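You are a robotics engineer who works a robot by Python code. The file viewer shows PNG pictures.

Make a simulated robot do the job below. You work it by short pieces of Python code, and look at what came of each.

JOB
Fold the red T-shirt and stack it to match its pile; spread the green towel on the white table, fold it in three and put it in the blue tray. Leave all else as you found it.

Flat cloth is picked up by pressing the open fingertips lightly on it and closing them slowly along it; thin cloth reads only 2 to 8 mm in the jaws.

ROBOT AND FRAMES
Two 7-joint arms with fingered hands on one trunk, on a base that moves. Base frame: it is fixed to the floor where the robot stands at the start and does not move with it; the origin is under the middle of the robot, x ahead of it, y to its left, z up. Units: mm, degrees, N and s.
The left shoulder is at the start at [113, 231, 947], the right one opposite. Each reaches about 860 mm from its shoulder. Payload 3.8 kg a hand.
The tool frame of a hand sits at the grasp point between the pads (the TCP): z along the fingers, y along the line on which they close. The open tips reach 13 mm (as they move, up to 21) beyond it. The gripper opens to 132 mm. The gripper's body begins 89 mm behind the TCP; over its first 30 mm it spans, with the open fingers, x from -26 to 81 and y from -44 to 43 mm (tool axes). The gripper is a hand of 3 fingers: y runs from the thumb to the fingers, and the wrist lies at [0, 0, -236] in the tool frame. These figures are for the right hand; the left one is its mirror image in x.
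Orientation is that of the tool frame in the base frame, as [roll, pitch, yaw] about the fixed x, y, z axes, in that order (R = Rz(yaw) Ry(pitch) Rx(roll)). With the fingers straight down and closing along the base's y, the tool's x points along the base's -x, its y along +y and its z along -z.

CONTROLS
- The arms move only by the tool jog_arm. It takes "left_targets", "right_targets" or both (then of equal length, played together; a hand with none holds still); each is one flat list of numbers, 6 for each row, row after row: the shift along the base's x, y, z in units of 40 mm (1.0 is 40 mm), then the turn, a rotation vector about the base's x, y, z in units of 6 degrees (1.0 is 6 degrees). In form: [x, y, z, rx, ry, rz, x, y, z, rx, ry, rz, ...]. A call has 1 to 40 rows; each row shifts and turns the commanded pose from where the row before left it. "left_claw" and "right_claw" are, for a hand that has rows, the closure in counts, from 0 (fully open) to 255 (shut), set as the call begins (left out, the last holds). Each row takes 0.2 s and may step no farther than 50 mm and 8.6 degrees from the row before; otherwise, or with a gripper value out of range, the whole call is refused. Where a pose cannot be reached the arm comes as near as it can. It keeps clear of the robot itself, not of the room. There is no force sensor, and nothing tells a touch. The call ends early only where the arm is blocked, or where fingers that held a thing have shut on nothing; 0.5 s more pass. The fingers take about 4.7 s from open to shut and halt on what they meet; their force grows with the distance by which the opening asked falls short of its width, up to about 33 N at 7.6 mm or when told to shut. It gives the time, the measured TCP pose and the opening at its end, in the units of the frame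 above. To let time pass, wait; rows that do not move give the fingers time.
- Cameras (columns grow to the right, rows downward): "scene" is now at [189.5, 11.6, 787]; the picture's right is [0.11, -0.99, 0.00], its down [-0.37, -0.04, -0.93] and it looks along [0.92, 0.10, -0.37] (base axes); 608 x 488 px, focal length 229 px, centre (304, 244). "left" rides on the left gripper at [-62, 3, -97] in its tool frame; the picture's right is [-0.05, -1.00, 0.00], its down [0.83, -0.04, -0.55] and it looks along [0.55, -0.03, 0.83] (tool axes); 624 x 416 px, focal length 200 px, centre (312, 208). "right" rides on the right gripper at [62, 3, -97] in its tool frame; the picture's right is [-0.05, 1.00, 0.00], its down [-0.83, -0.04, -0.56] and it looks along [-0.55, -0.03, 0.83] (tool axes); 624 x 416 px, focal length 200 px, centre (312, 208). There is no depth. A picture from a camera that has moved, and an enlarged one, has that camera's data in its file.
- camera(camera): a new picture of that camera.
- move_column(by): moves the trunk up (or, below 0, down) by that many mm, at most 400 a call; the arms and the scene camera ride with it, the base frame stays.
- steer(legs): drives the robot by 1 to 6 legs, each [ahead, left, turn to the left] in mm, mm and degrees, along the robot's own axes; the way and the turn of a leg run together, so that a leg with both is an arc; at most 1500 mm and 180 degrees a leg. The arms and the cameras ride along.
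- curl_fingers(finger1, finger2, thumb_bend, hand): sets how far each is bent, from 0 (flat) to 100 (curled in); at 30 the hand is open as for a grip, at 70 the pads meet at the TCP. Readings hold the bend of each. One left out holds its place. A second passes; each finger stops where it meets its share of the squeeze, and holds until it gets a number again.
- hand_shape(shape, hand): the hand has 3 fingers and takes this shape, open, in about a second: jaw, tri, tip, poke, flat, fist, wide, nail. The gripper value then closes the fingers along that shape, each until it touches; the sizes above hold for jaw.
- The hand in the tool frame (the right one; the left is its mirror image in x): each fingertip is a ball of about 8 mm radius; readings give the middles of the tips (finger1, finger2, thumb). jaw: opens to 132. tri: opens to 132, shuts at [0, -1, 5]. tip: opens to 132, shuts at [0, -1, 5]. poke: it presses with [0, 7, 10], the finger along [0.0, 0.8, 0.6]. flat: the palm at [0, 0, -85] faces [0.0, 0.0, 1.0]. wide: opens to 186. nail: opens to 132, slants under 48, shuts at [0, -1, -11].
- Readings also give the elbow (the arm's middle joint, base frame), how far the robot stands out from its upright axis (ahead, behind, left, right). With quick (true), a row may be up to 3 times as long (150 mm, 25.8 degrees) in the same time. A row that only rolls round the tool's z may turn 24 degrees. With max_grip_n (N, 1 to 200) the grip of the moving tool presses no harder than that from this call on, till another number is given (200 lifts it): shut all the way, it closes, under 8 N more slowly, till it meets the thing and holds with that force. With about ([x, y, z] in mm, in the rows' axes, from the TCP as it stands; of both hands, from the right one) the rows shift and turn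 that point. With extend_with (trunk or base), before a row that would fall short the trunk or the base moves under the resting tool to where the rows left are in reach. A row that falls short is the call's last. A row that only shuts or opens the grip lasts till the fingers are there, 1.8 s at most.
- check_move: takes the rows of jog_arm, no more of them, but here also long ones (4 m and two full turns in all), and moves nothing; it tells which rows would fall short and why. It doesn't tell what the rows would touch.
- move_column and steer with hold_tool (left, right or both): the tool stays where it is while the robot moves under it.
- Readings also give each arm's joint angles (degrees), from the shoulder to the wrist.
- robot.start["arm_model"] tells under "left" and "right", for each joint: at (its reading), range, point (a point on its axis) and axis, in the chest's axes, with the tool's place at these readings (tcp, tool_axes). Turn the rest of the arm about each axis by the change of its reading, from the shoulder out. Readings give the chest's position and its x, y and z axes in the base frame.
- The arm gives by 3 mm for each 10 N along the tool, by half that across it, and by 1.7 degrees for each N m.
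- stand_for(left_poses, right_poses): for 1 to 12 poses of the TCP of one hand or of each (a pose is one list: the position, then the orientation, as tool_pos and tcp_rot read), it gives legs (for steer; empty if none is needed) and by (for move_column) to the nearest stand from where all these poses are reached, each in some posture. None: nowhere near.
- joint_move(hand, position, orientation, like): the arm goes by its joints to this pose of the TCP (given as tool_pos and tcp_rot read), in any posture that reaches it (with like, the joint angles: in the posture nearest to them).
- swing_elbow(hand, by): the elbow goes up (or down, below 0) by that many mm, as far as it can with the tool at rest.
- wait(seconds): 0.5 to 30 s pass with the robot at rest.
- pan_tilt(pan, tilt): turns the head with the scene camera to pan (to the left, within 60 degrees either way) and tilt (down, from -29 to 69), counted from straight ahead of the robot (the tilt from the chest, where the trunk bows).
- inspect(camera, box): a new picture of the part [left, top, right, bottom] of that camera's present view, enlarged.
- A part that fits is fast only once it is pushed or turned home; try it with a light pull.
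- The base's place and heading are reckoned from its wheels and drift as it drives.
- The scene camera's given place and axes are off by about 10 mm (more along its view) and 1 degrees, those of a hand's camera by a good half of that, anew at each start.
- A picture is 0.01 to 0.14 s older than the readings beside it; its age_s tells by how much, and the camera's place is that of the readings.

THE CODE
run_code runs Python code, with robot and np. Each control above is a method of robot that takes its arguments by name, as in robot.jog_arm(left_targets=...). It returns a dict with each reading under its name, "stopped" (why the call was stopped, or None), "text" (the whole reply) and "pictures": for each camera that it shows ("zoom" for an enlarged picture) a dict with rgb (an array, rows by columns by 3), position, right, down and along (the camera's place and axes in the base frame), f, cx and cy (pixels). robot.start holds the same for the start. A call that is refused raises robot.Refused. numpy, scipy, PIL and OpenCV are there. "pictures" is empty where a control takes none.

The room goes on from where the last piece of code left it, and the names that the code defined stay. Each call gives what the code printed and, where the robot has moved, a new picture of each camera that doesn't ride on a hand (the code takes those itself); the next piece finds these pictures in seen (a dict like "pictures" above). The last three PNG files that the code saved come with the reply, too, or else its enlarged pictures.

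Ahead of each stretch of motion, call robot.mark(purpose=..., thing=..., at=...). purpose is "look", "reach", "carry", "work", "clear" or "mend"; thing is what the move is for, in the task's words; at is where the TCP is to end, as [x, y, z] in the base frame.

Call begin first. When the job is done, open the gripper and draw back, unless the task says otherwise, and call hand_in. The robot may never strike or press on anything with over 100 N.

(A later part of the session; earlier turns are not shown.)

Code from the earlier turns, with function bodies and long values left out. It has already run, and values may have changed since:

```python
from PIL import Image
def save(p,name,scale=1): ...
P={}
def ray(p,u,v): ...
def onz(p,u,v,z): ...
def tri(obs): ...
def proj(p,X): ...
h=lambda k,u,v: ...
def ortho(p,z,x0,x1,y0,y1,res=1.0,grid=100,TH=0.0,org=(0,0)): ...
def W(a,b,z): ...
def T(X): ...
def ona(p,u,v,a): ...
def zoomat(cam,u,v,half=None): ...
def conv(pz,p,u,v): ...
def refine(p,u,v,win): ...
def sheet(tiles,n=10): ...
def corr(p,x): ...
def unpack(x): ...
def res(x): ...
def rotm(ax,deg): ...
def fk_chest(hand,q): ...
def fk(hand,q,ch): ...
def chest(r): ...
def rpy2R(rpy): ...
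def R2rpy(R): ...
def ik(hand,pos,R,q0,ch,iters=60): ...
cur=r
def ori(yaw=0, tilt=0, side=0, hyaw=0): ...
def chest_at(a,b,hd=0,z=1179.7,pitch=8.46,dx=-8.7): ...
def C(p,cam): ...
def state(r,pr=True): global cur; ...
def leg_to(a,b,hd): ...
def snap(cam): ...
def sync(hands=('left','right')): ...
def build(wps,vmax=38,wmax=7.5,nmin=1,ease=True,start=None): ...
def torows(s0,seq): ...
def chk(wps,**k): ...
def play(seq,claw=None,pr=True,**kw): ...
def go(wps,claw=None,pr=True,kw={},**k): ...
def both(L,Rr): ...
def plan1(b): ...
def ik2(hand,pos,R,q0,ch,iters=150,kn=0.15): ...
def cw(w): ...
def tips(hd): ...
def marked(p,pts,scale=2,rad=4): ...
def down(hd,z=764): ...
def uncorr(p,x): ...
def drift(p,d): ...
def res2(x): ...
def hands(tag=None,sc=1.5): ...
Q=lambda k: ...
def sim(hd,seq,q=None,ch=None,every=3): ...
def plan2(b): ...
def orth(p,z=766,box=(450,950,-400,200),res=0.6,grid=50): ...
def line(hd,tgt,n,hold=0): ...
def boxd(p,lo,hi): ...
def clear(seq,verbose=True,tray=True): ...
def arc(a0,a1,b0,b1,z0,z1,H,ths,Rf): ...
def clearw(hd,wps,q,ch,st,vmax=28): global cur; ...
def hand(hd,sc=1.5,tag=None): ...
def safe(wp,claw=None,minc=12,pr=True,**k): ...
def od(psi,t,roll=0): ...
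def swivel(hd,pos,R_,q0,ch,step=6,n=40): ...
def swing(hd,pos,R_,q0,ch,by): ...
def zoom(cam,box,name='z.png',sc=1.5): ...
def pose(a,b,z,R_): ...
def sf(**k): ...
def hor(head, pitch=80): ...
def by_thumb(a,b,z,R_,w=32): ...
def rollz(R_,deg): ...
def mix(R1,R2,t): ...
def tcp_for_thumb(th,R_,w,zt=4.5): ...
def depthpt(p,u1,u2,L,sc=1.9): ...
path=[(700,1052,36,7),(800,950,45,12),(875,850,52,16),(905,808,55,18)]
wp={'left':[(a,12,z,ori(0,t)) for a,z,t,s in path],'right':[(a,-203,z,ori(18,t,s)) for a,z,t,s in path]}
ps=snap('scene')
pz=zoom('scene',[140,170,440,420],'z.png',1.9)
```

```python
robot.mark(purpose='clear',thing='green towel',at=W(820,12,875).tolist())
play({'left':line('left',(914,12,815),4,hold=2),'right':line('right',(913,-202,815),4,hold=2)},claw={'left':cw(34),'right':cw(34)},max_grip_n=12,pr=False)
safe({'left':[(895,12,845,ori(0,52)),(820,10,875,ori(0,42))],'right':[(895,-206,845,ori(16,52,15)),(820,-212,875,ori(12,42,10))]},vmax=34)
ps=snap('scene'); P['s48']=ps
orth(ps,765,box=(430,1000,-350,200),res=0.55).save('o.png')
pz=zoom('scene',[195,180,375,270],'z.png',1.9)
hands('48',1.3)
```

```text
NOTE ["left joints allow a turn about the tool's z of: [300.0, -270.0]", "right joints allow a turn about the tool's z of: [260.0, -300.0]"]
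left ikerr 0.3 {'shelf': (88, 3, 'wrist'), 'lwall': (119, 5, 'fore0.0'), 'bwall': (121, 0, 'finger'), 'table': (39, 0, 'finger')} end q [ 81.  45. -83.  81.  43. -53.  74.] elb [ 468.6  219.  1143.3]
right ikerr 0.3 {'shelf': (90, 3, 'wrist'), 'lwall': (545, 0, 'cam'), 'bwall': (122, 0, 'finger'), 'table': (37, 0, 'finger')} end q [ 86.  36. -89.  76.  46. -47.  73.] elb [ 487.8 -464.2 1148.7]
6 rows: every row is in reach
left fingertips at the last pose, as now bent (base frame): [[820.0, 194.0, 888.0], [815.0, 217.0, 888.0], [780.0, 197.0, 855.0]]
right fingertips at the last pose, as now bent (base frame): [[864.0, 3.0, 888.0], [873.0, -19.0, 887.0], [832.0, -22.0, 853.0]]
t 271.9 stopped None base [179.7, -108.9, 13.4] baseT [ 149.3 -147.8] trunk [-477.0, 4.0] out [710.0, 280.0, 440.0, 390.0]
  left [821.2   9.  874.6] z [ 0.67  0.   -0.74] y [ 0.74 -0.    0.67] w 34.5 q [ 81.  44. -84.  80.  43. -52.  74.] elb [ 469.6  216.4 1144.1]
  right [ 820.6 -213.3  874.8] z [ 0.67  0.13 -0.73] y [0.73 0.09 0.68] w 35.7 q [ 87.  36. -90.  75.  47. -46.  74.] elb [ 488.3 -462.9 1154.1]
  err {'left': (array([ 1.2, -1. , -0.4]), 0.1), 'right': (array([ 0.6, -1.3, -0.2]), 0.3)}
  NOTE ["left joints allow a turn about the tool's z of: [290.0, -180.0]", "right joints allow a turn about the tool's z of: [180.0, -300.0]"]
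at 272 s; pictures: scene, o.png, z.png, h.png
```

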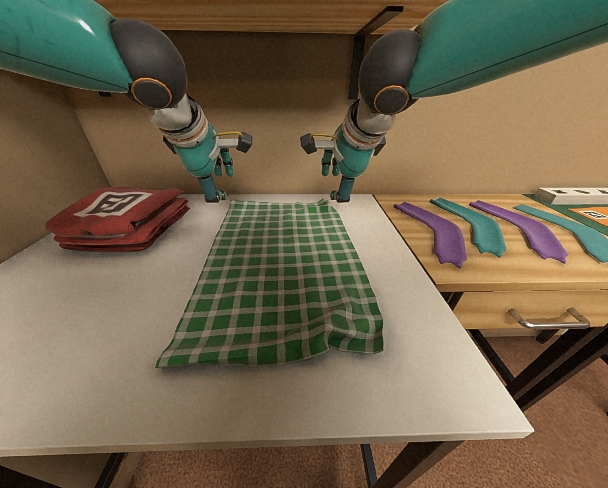

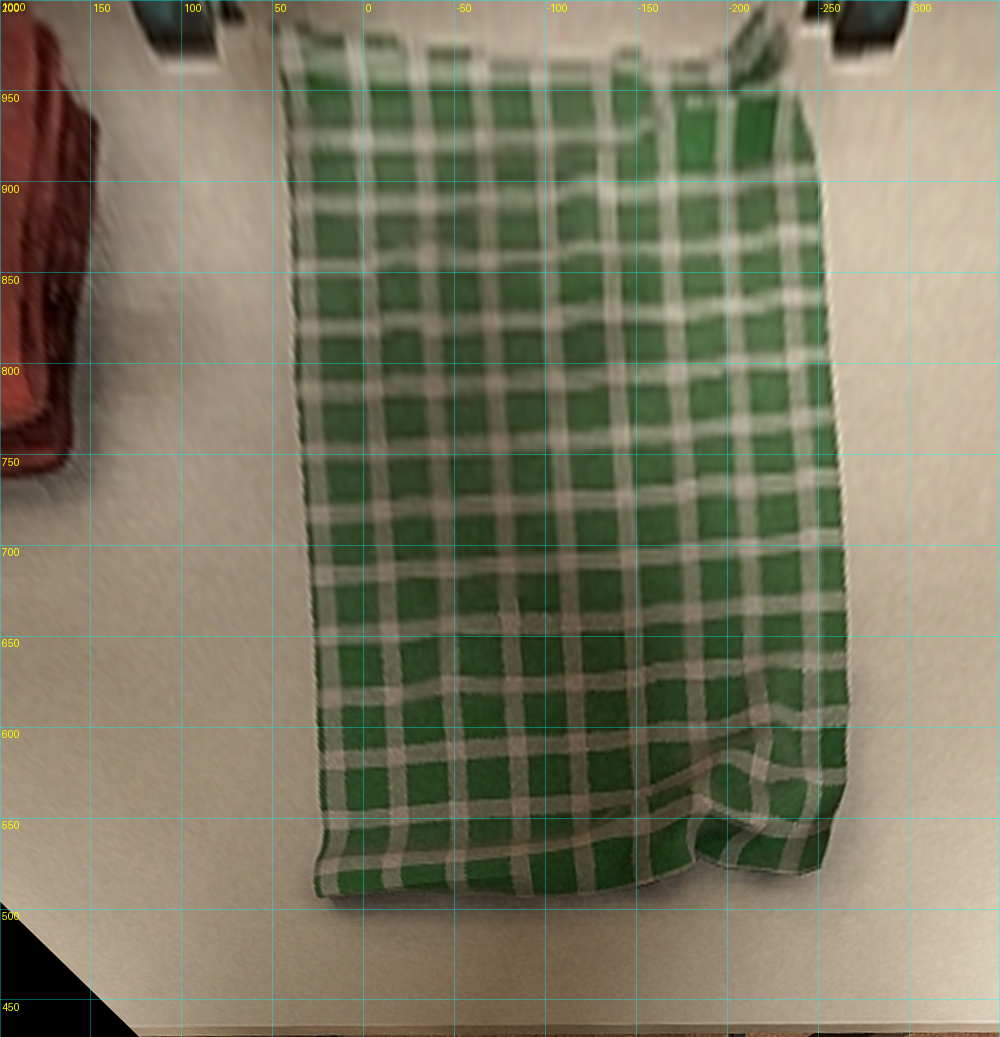

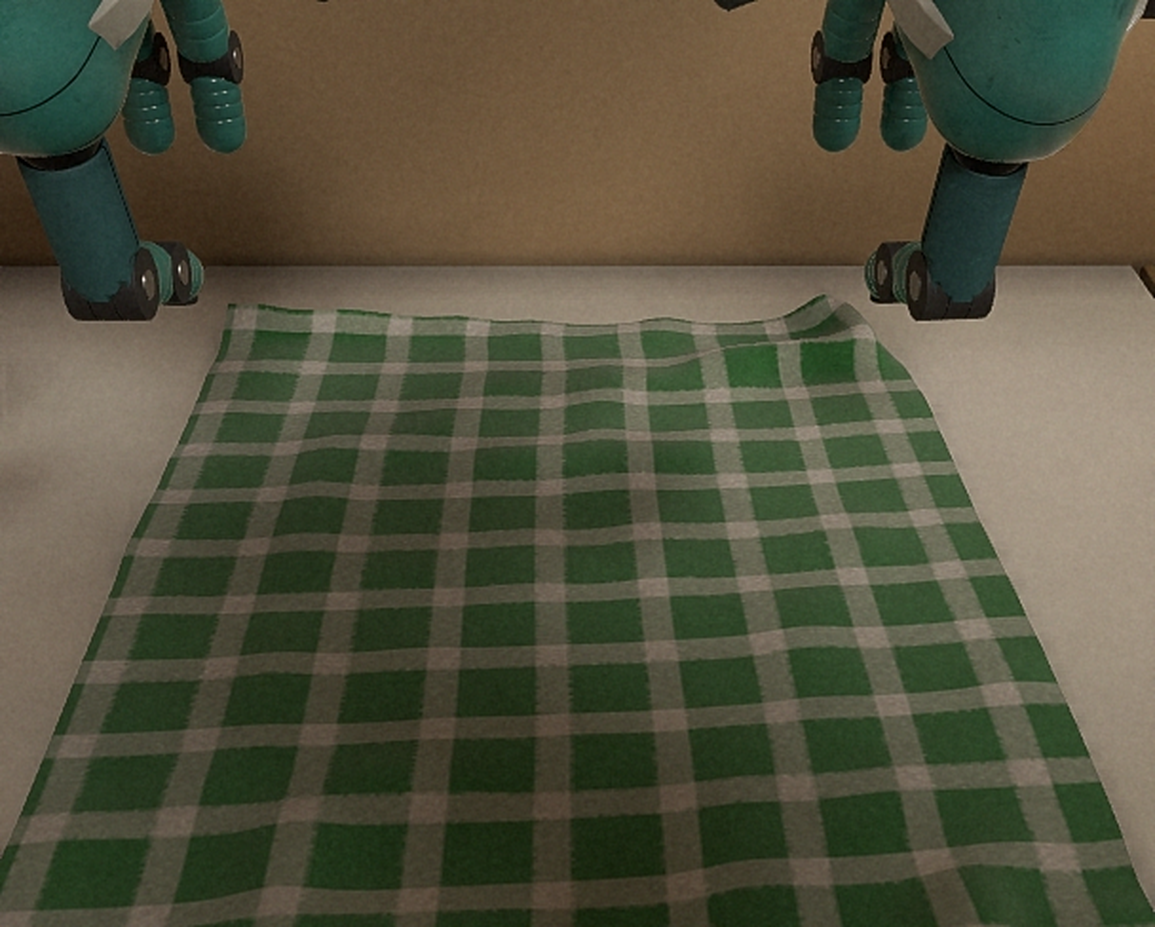

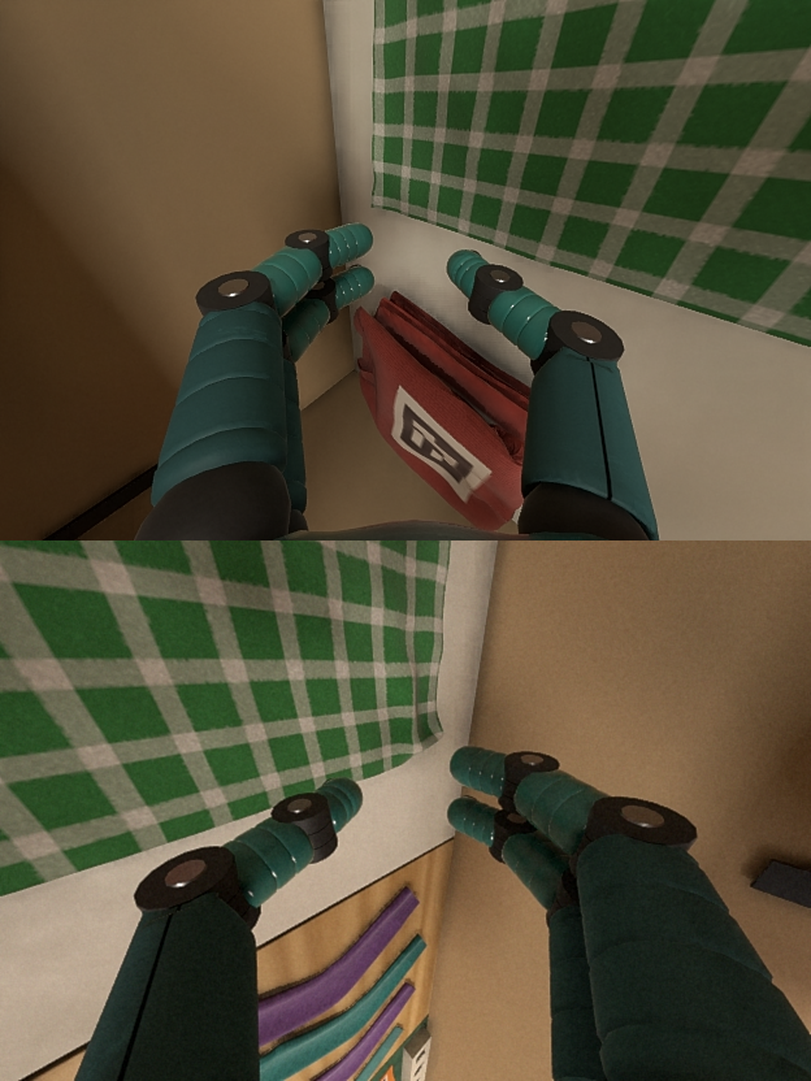

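```python
robot.mark(purpose='reach',thing='green towel',at=W(514,-1,774).tolist())
Rl=ori(2,0);Rr=ori(0,0)
safe({'left':[(670,4,872,ori(1,21)),(514,-1,818,Rl)],'right':[(675,-220,872,ori(6,21,5)),(524,-225,818,Rr)]},vmax=40)
ps=snap('scene'); P['s49']=ps
pl=snap('left');pr_=snap('right'); P['l49']=pl;P['r49']=pr_
a=orth(pl,765,box=(470,640,-90,60),res=0.22,grid=20); b=orth(pr_,765,box=(470,640,-290,-140),res=0.22,grid=20)
im=Image.new('RGB',(a.width+b.width,a.height)); im.paste(a,(0,0)); im.paste(b,(a.width,0)); im.save('o.png')
hands(None,1.3)
```

```text
left ikerr 0.2 {'shelf': (99, 0, 'wrist'), 'lwall': (65, 8, 'fore0.0'), 'bwall': (208, 0, 'finger'), 'table': (82, 9, 'finger')} end q [ 77.  55. -85. 117.  75. -73.  82.] elb [ 438.5  273.  1148. ]
right ikerr 0.2 {'shelf': (100, 0, 'wrist'), 'lwall': (549, 8, 'cam'), 'bwall': (208, 0, 'finger'), 'table': (82, 9, 'finger')} end q [ 86.  43. -91. 109.  78. -71.  86.] elb [ 477.3 -501.4 1158.9]
10 rows: every row is in reach
left fingertips at the last pose, as now bent (base frame): [[529.0, 114.0, 813.0], [522.0, 137.0, 813.0], [476.0, 112.0, 814.0]]
right fingertips at the last pose, as now bent (base frame): [[586.0, -80.0, 812.0], [590.0, -103.0, 812.0], [537.0, -104.0, 814.0]]
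t 274.4 stopped None base [179.7, -108.9, 13.4] baseT [ 149.3 -147.8] trunk [-477.0, 4.0] out [440.0, 280.0, 490.0, 420.0]
  left [514.7  -1.2 817.9] z [-0.  0. -1.] y [1.   0.03 0.  ] w 34.5 q [ 78.  55. -86. 117.  75. -73.  82.] elb [ 439.8  271.9 1149. ]
  right [ 524.9 -226.   817.1] z [ 0.  0. -1.] y [1. 0. 0.] w 35.7 q [ 87.  43. -92. 109.  79. -70.  86.] elb [ 478.3 -500.4 1163. ]
  err {'left': (array([ 0.7, -0.2, -0.1]), 0.1), 'right': (array([ 0.9, -1. , -0.9]), 0.0)}
  NOTE ["left joints allow a turn about the tool's z of: [260.0, -90.0]", "right joints allow a turn about the tool's z of: [90.0, -260.0]"]
at 274 s; pictures: scene, o.png, h.png
```

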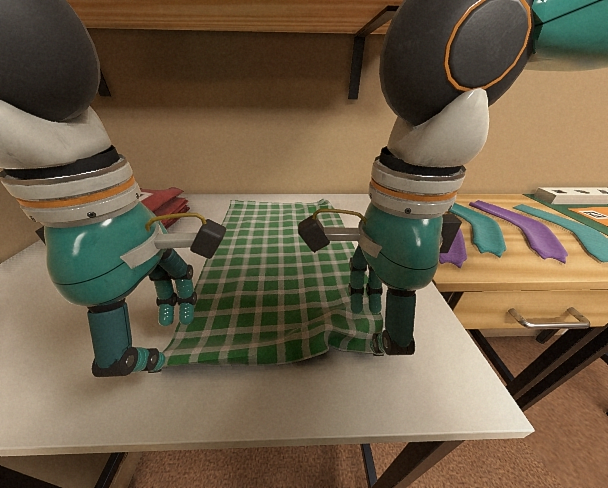

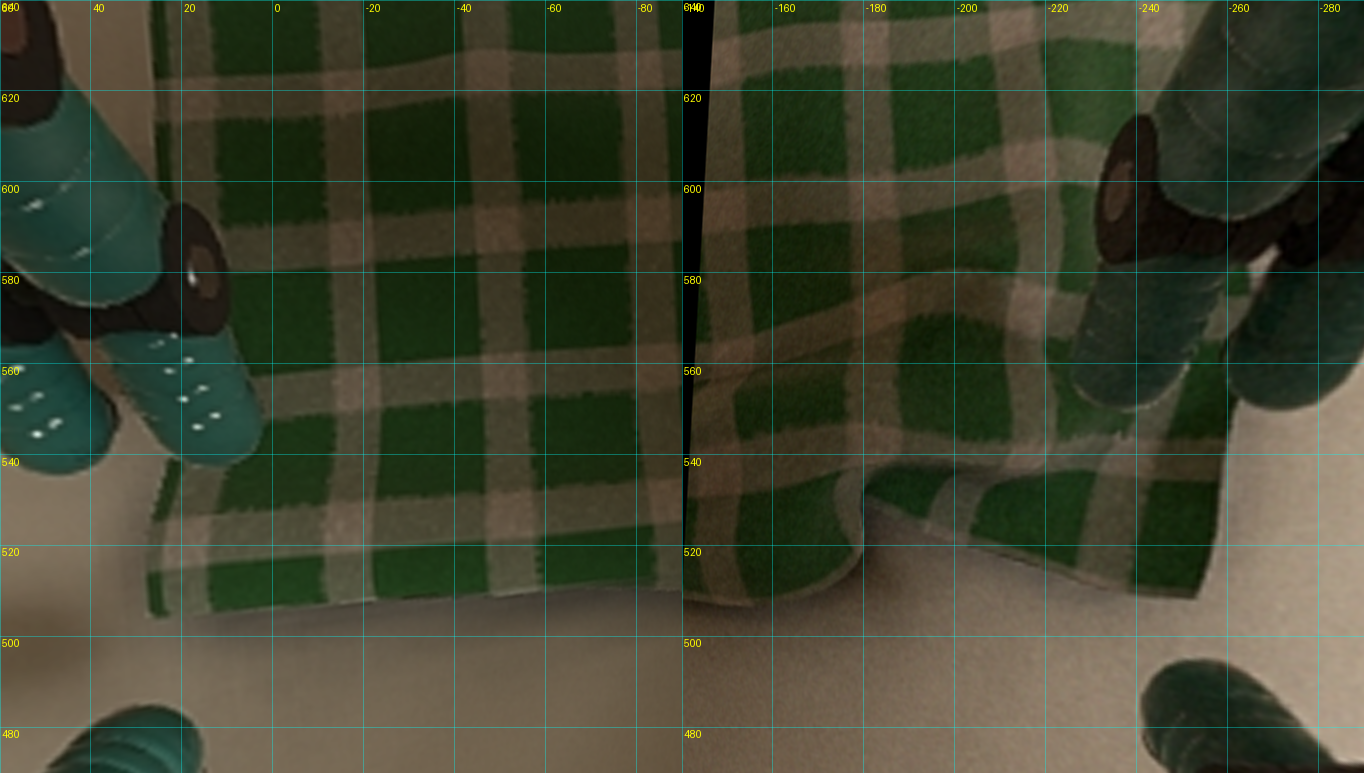

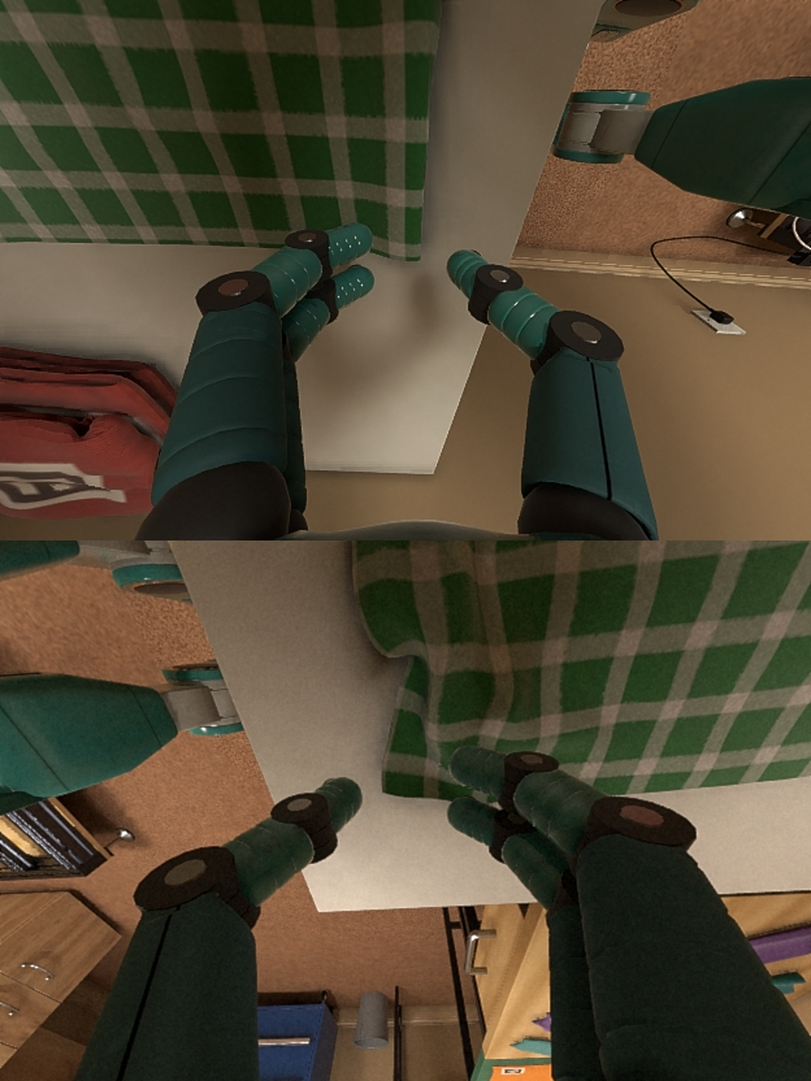

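```python
S=P['s48']
def ob(ab,p,z=765): 
    uv=proj(p,W(ab[0],ab[1],z)); return (p,float(uv[0]),float(uv[1]))
for k,(s_,h_,p) in {'cornerR':((521,-251),(508.5,-253),pr_),'notch':((530,-181),(530,-180),pr_),'x(1,8)':((542,-243),(540,-238),pr_),'x(1,6)':((559,-185),(542,-182),pr_),'x(2,7)':((578,-217),(572,-217),pr_),'edge7':((523,-200),(522,-198),pr_),'cornerL':((506,26),(504,27),pl),'x(1,0)':((523,18),(520,18),pl)}.items():
    x,e=tri([ob(s_,S),ob(h_,p)]); print(k,T(x),e)
```

```text
cornerR [ 510.9 -243.6  782.4] [0.6, 0.6]
notch [ 529.9 -180.5  765.2] [0.5, 0.5]
x(1,8) [ 540.5 -240.2  765.8] [2.4, 2.4]
x(1,6) [ 538.9 -180.2  793.5] [0.4, 0.4]
x(2,7) [ 568.1 -213.3  777.6] [0.3, 0.3]
edge7 [ 522.  -198.7  766.6] [1.0, 1.0]
cornerL [504.5  24.5 768.3] [0.4, 0.4]
x(1,0) [520.1  15.1 770. ] [0.0, 0.0]
at 274 s; pictures: none, as the robot has not moved
```

```python
go({'left':[(510,-1,786),(510,-1,774)],'right':[(519,-225,786),(519,-225,774)]},vmax=16,ease=False,pr=False)
play({'left':line('left',(527,-0.5,773.5),6,hold=3),'right':line('right',(536,-225,773.5),6,hold=3)},claw={'left':255,'right':255},max_grip_n=12)
print(cur['left_fingertips'],cur['right_fingertips'])
robot.mark(purpose='work',thing='green towel',at=W(488,-1,786).tolist())
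safe({'left':[(516,0,785),(490,0,787)],'right':[(520,-232,785),(496,-236,787)]},vmax=14)
ps=snap('scene'); P['s50']=ps
orth(ps,765,box=(430,1000,-350,200),res=0.55).save('o.png')
hands('50',1.3)
```

```text
NOTE ["left joints allow a turn about the tool's z of: [260.0, -120.0]", "right joints allow a turn about the tool's z of: [90.0, -260.0]"]
t 277.7 stopped None base [179.7, -108.9, 13.4] baseT [ 149.3 -147.8] trunk [-477.0, 4.0] out [440.0, 280.0, 480.0, 410.0]
  left [528.5  -1.8 775.1] z [ 0.  0. -1.] y [1.   0.03 0.  ] w 0.0 q [ 74.  52. -88. 110.  71. -69.  80.] elb [ 442.2  261.  1125.1]
  right [ 537.  -225.7  775.6] z [ 0.  0. -1.] y [ 1. -0.  0.] w 4.2 q [ 82.  40. -94. 102.  76. -67.  83.] elb [ 477.4 -491.9 1135.1]
  err {'left': (array([ 1.5, -1.3,  1.6]), 0.2), 'right': (array([ 1. , -0.7,  2.1]), 0.1)}
  NOTE ["left joints allow a turn about the tool's z of: [260.0, -120.0]", "right joints allow a turn about the tool's z of: [90.0, -250.0]"]
[[-12.2, 4.6, 5.8], [12.0, 7.1, 5.9], [-0.3, -9.8, 5.3]] [[11.5, 0.3, 3.9], [-12.8, 11.4, 4.5], [0.0, -14.4, 3.4]]
left ikerr 0.1 {'shelf': (233, 0, 'wrist'), 'lwall': (64, 5, 'fore0.0'), 'bwall': (445, 0, 'finger'), 'table': (40, 0, 'finger')} end q [ 74.  54. -89. 119.  69. -71.  86.] elb [ 434.3  273.7 1130.5]
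right ikerr 0.1 {'shelf': (226, 0, 'wrist'), 'lwall': (551, 0, 'cam'), 'bwall': (438, 0, 'finger'), 'table': (40, 0, 'finger')} end q [ 83.  43. -95. 113.  73. -68.  91.] elb [ 471.3 -509.2 1142.6]
6 rows: every row is in reach
left fingertips at the last pose, as now bent (base frame): [[485.0, 103.0, 781.0], [481.0, 127.0, 782.0], [468.0, 111.0, 782.0]]
right fingertips at the last pose, as now bent (base frame): [[537.0, -103.0, 783.0], [552.0, -124.0, 781.0], [525.0, -118.0, 782.0]]
t 280.1 stopped None base [179.7, -108.9, 13.4] baseT [ 149.3 -147.8] trunk [-477.0, 4.0] out [410.0, 280.0, 490.0, 430.0]
  left [491.5  -1.2 787.2] z [ 0.  0. -1.] y [1.   0.03 0.  ] w 0.0 q [ 74.  54. -88. 119.  69. -71.  86.] elb [ 434.9  273.2 1129.1]
  right [ 497.  -237.1  785.5] z [ 0. -0. -1.] y [ 1. -0.  0.] w 1.8 q [ 83.  43. -95. 113.  73. -68.  91.] elb [ 472.3 -509.2 1144.1]
  err {'left': (array([ 1.5, -1.2,  0.2]), 0.1), 'right': (array([ 1. , -1.1, -1.5]), 0.1)}
  NOTE ["left joints allow a turn about the tool's z of: [280.0, -90.0]", "right joints allow a turn about the tool's z of: [110.0, -270.0]"]
at 281 s; pictures: scene, o.png, h.png
```

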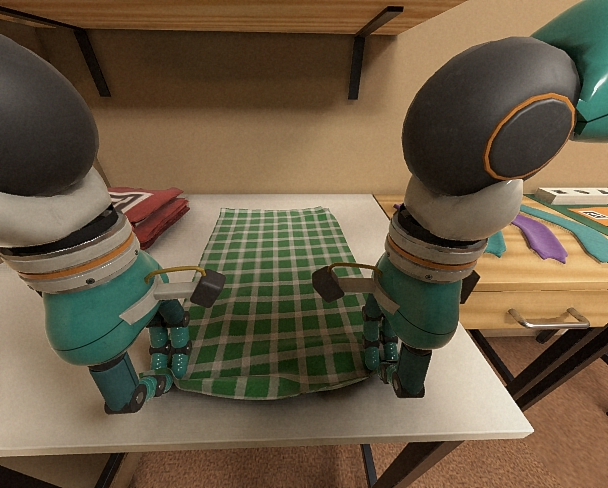

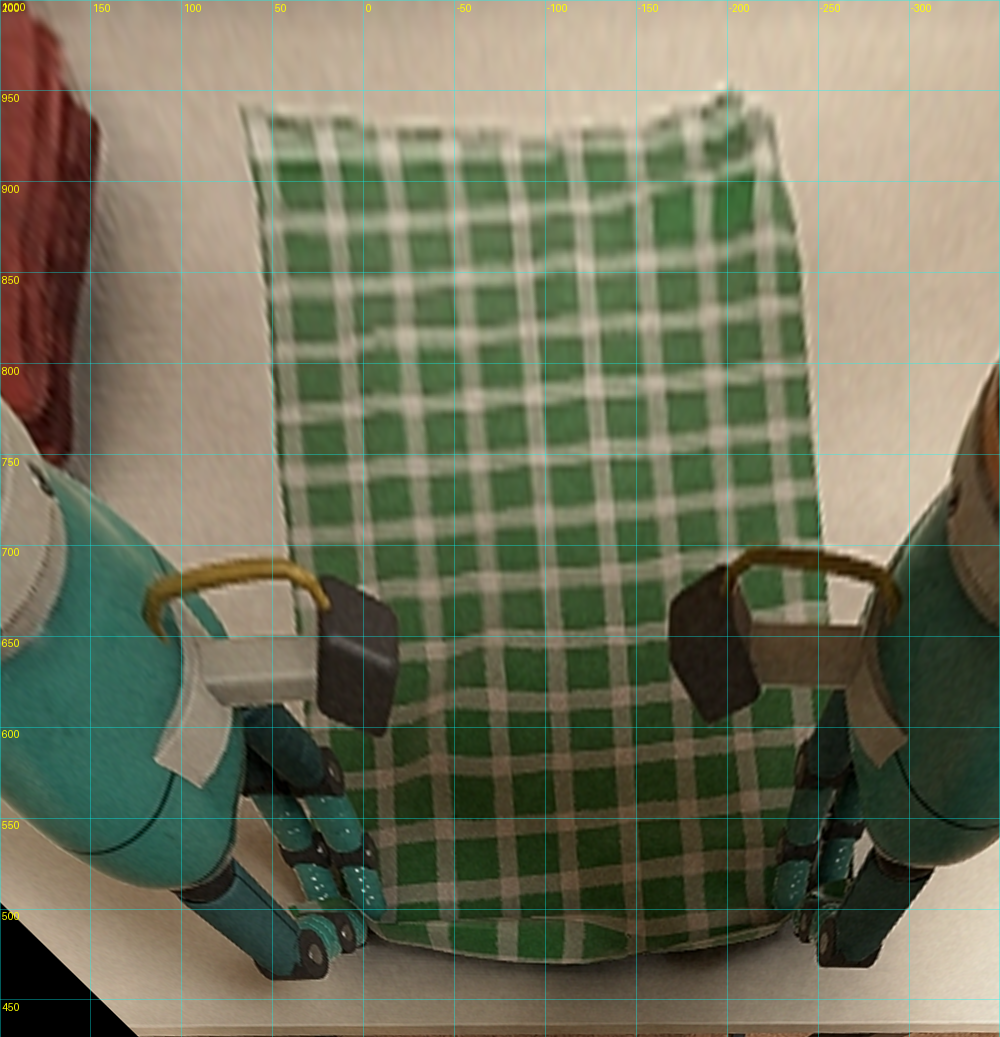

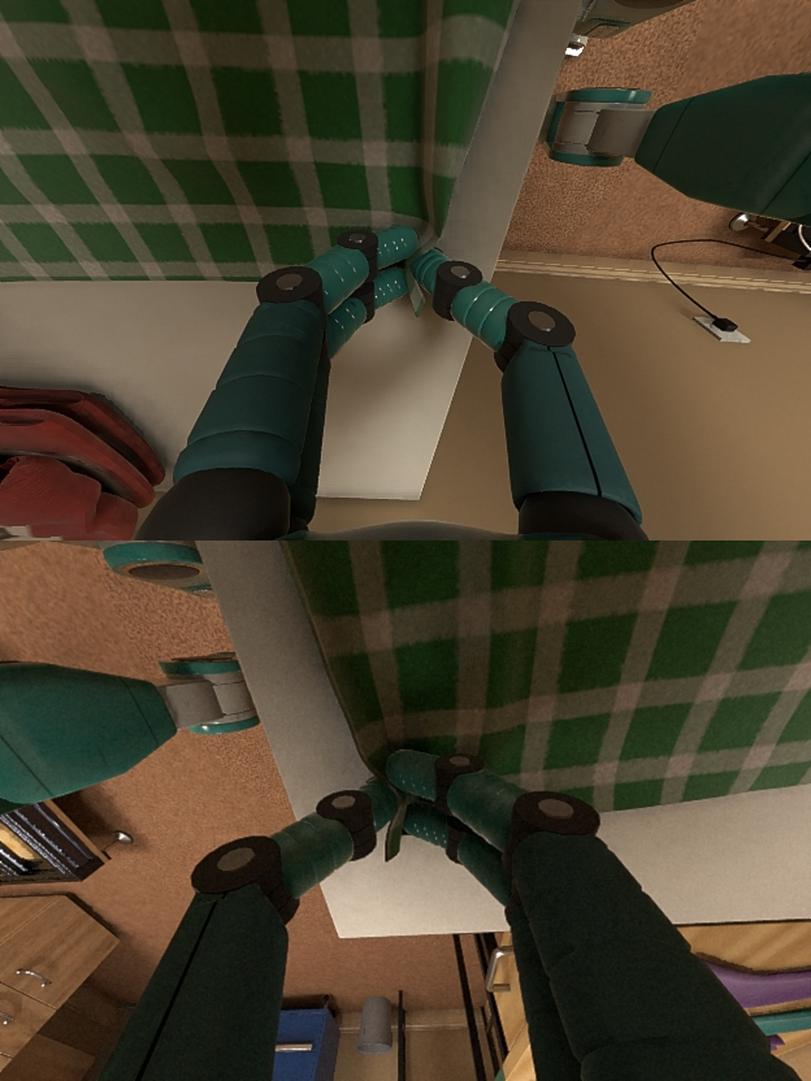

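```python
robot.mark(purpose='work',thing='green towel',at=W(707,14,790).tolist())
R5=ori(5,0)
wp={'left':[(545,0,846,R5),(606,5,882,R5),(662,10,848,R5),(697,13,803,R5)],
    'right':[(560,-234,846,R5),(626,-229,882,R5),(682,-224,848,R5),(717,-221,803,R5)]}
safe(wp,vmax=22)
ps=snap('scene'); P['s51']=ps
orth(ps,768,box=(530,1000,-330,140),res=0.47).save('o.png')
pz=zoom('scene',[170,190,410,330],'z.png',1.9)
hands('51',1.3)
```

```text
left ikerr 0.1 {'shelf': (72, 12, 'wrist'), 'lwall': (64, 0, 'fore0.0'), 'bwall': (274, 14, 'finger'), 'table': (57, 0, 'finger')} end q [ 80.  40. -82.  68.  87. -73.  50.] elb [ 476.2  193.2 1130.6]
right ikerr 0.2 {'shelf': (56, 12, 'wrist'), 'lwall': (545, 14, 'cam'), 'bwall': (254, 14, 'finger'), 'table': (57, 0, 'finger')} end q [ 87.  23. -88.  51.  93. -71.  39.] elb [ 493.9 -397.5 1132.5]
15 rows: every row is in reach
left fingertips at the last pose, as now bent (base frame): [[684.0, 165.0, 798.0], [679.0, 188.0, 798.0], [667.0, 172.0, 798.0]]
right fingertips at the last pose, as now bent (base frame): [[748.0, -37.0, 798.0], [760.0, -58.0, 799.0], [742.0, -51.0, 799.0]]
t 285.1 stopped None base [179.7, -108.9, 13.4] baseT [ 149.3 -147.8] trunk [-477.0, 4.0] out [620.0, 280.0, 420.0, 320.0]
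  left [697.7  12.  802.8] z [ 0.  0. -1.] y [1.   0.09 0.  ] w 0.0 q [ 80.  39. -82.  68.  86. -73.  50.] elb [ 475.9  192.2 1129.8]
  right [ 719.2 -222.5  802.6] z [ 0.  0. -1.] y [1.   0.08 0.  ] w 0.6 q [ 86.  23. -86.  50.  92. -72.  39.] elb [ 493.8 -398.3 1129.1]
  err {'left': (array([ 0.7, -1. , -0.2]), 0.2), 'right': (array([ 2.2, -1.5, -0.4]), 0.4)}
  NOTE ["left joints allow a turn about the tool's z of: [220.0, -120.0]", "right joints allow a turn about the tool's z of: [130.0, -210.0]"]
at 286 s; pictures: scene, o.png, z.png, h.png
```

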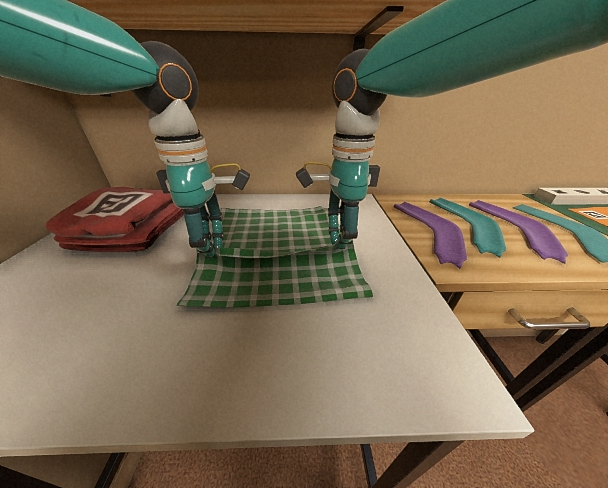

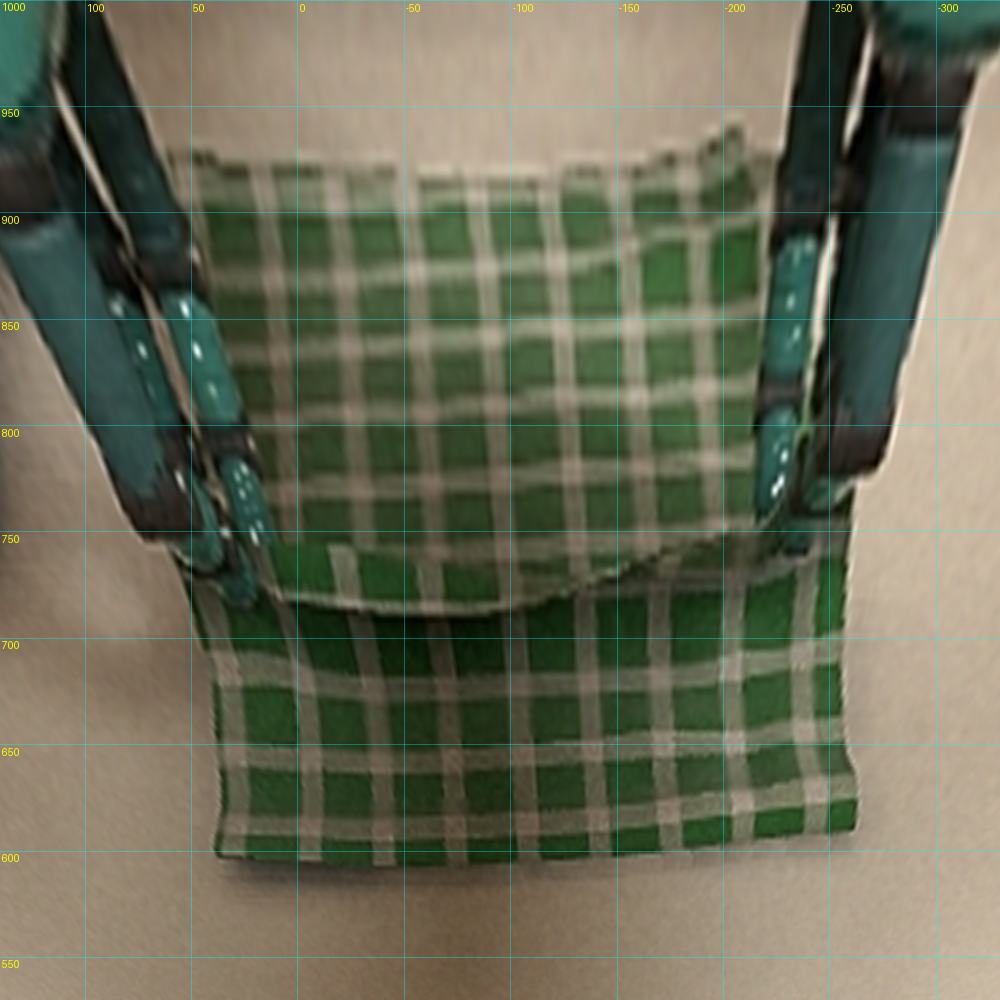

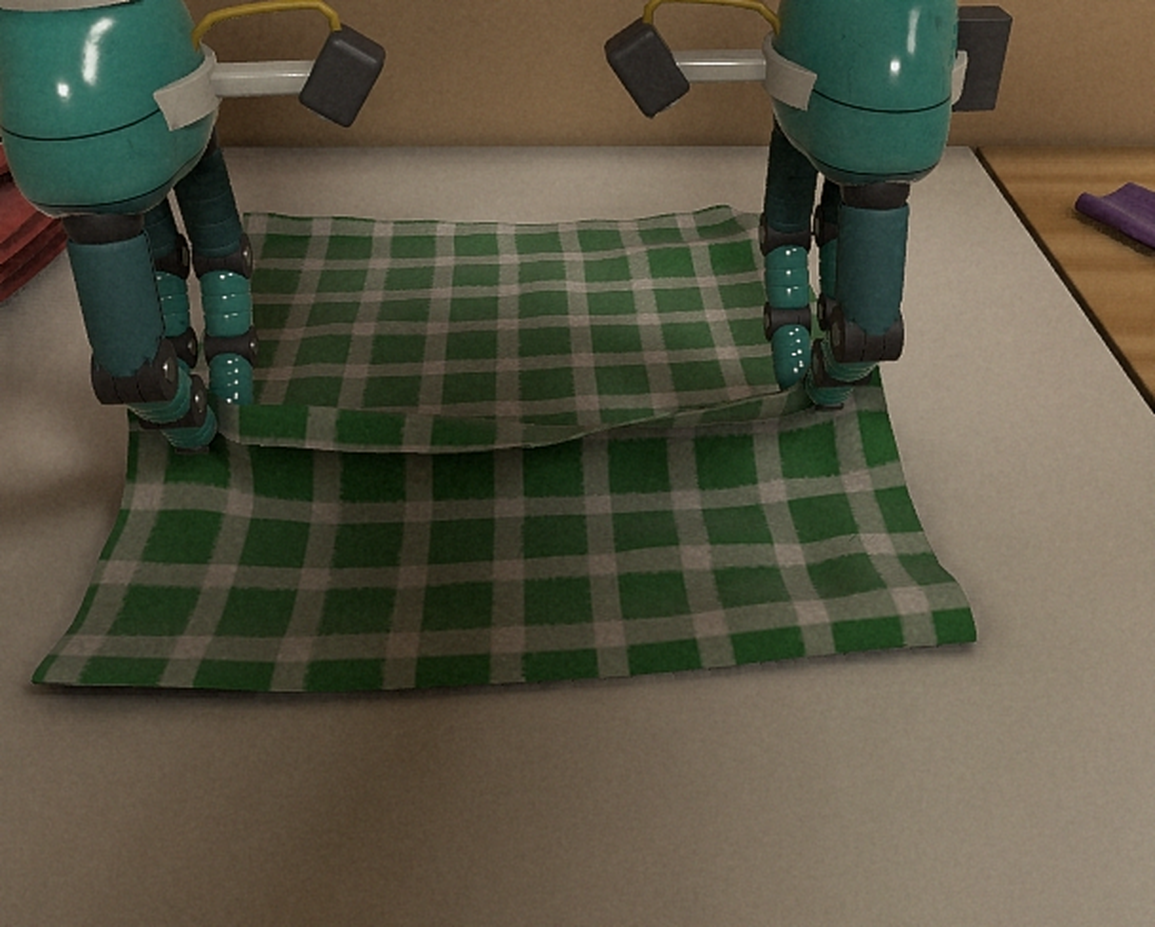

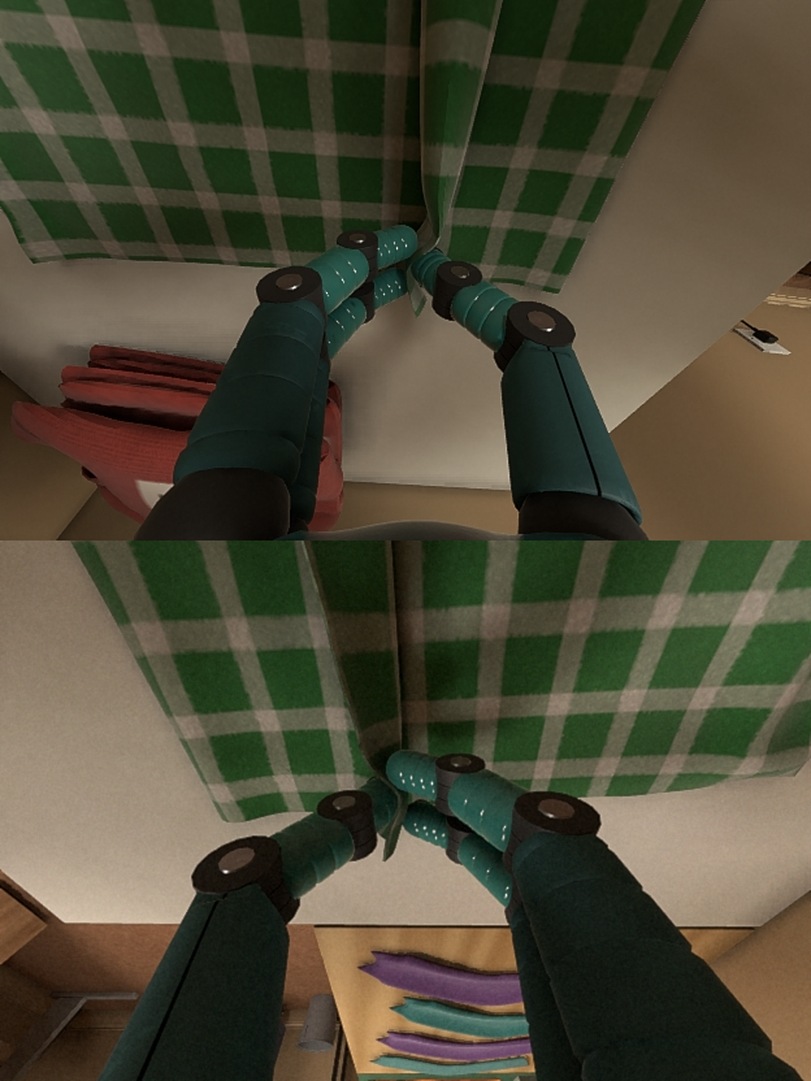

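```python
robot.mark(purpose='work',thing='green towel',at=W(736,16,792).tolist())
wp={'left':[(720,15,810,ori(5,1)),(736,16,793,ori(5,3))],
    'right':[(743,-220,810,ori(5,4,5)),(761,-219,793,ori(5,8,9))]}
safe(wp,vmax=14)
ps=snap('scene'); P['s52']=ps
orth(ps,768,box=(530,1000,-330,140),res=0.47).save('o.png')
pz=zoom('scene',[170,190,410,330],'z.png',1.9)
```

```text
left ikerr 0.2 {'shelf': (58, 2, 'wrist'), 'lwall': (147, 0, 'fore0.0'), 'bwall': (238, 5, 'finger'), 'table': (59, 5, 'finger')} end q [ 80.  34. -82.  56.  86. -70.  44.] elb [ 482.1  167.1 1120.3]
right ikerr 0.3 {'shelf': (52, 2, 'wrist'), 'lwall': (546, 0, 'cam'), 'bwall': (218, 5, 'finger'), 'table': (57, 5, 'finger')} end q [ 83.  25. -83.  47.  91. -61.  34.] elb [ 489.4 -411.7 1114.5]
6 rows: every row is in reach
left fingertips at the last pose, as now bent (base frame): [[722.0, 177.0, 788.0], [716.0, 200.0, 788.0], [705.0, 184.0, 787.0]]
right fingertips at the last pose, as now bent (base frame): [[790.0, -24.0, 790.0], [801.0, -46.0, 788.0], [785.0, -38.0, 788.0]]
t 287.1 stopped None base [179.7, -108.9, 13.4] baseT [ 149.3 -147.8] trunk [-477.0, 4.0] out [660.0, 280.0, 390.0, 330.0]
  left [736.4  15.4 793. ] z [ 0.05 -0.   -1.  ] y [0.99 0.09 0.05] w 0.0 q [ 80.  34. -81.  56.  86. -70.  43.] elb [ 482.   166.1 1118.8]
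  right [ 762.7 -220.   792.8] z [ 0.14  0.15 -0.98] y [0.99 0.06 0.15] w 0.6 q [ 83.  24. -84.  46.  93. -60.  33.] elb [ 490.2 -408.6 1116.1]
  err {'left': (array([ 0.4, -0.6,  0. ]), 0.2), 'right': (array([ 1.7, -1. , -0.2]), 0.3)}
  NOTE ["left joints allow a turn about the tool's z of: [210.0, -130.0]", "right joints allow a turn about the tool's z of: [140.0, -200.0]"]
at 288 s; pictures: scene, o.png, z.png
```

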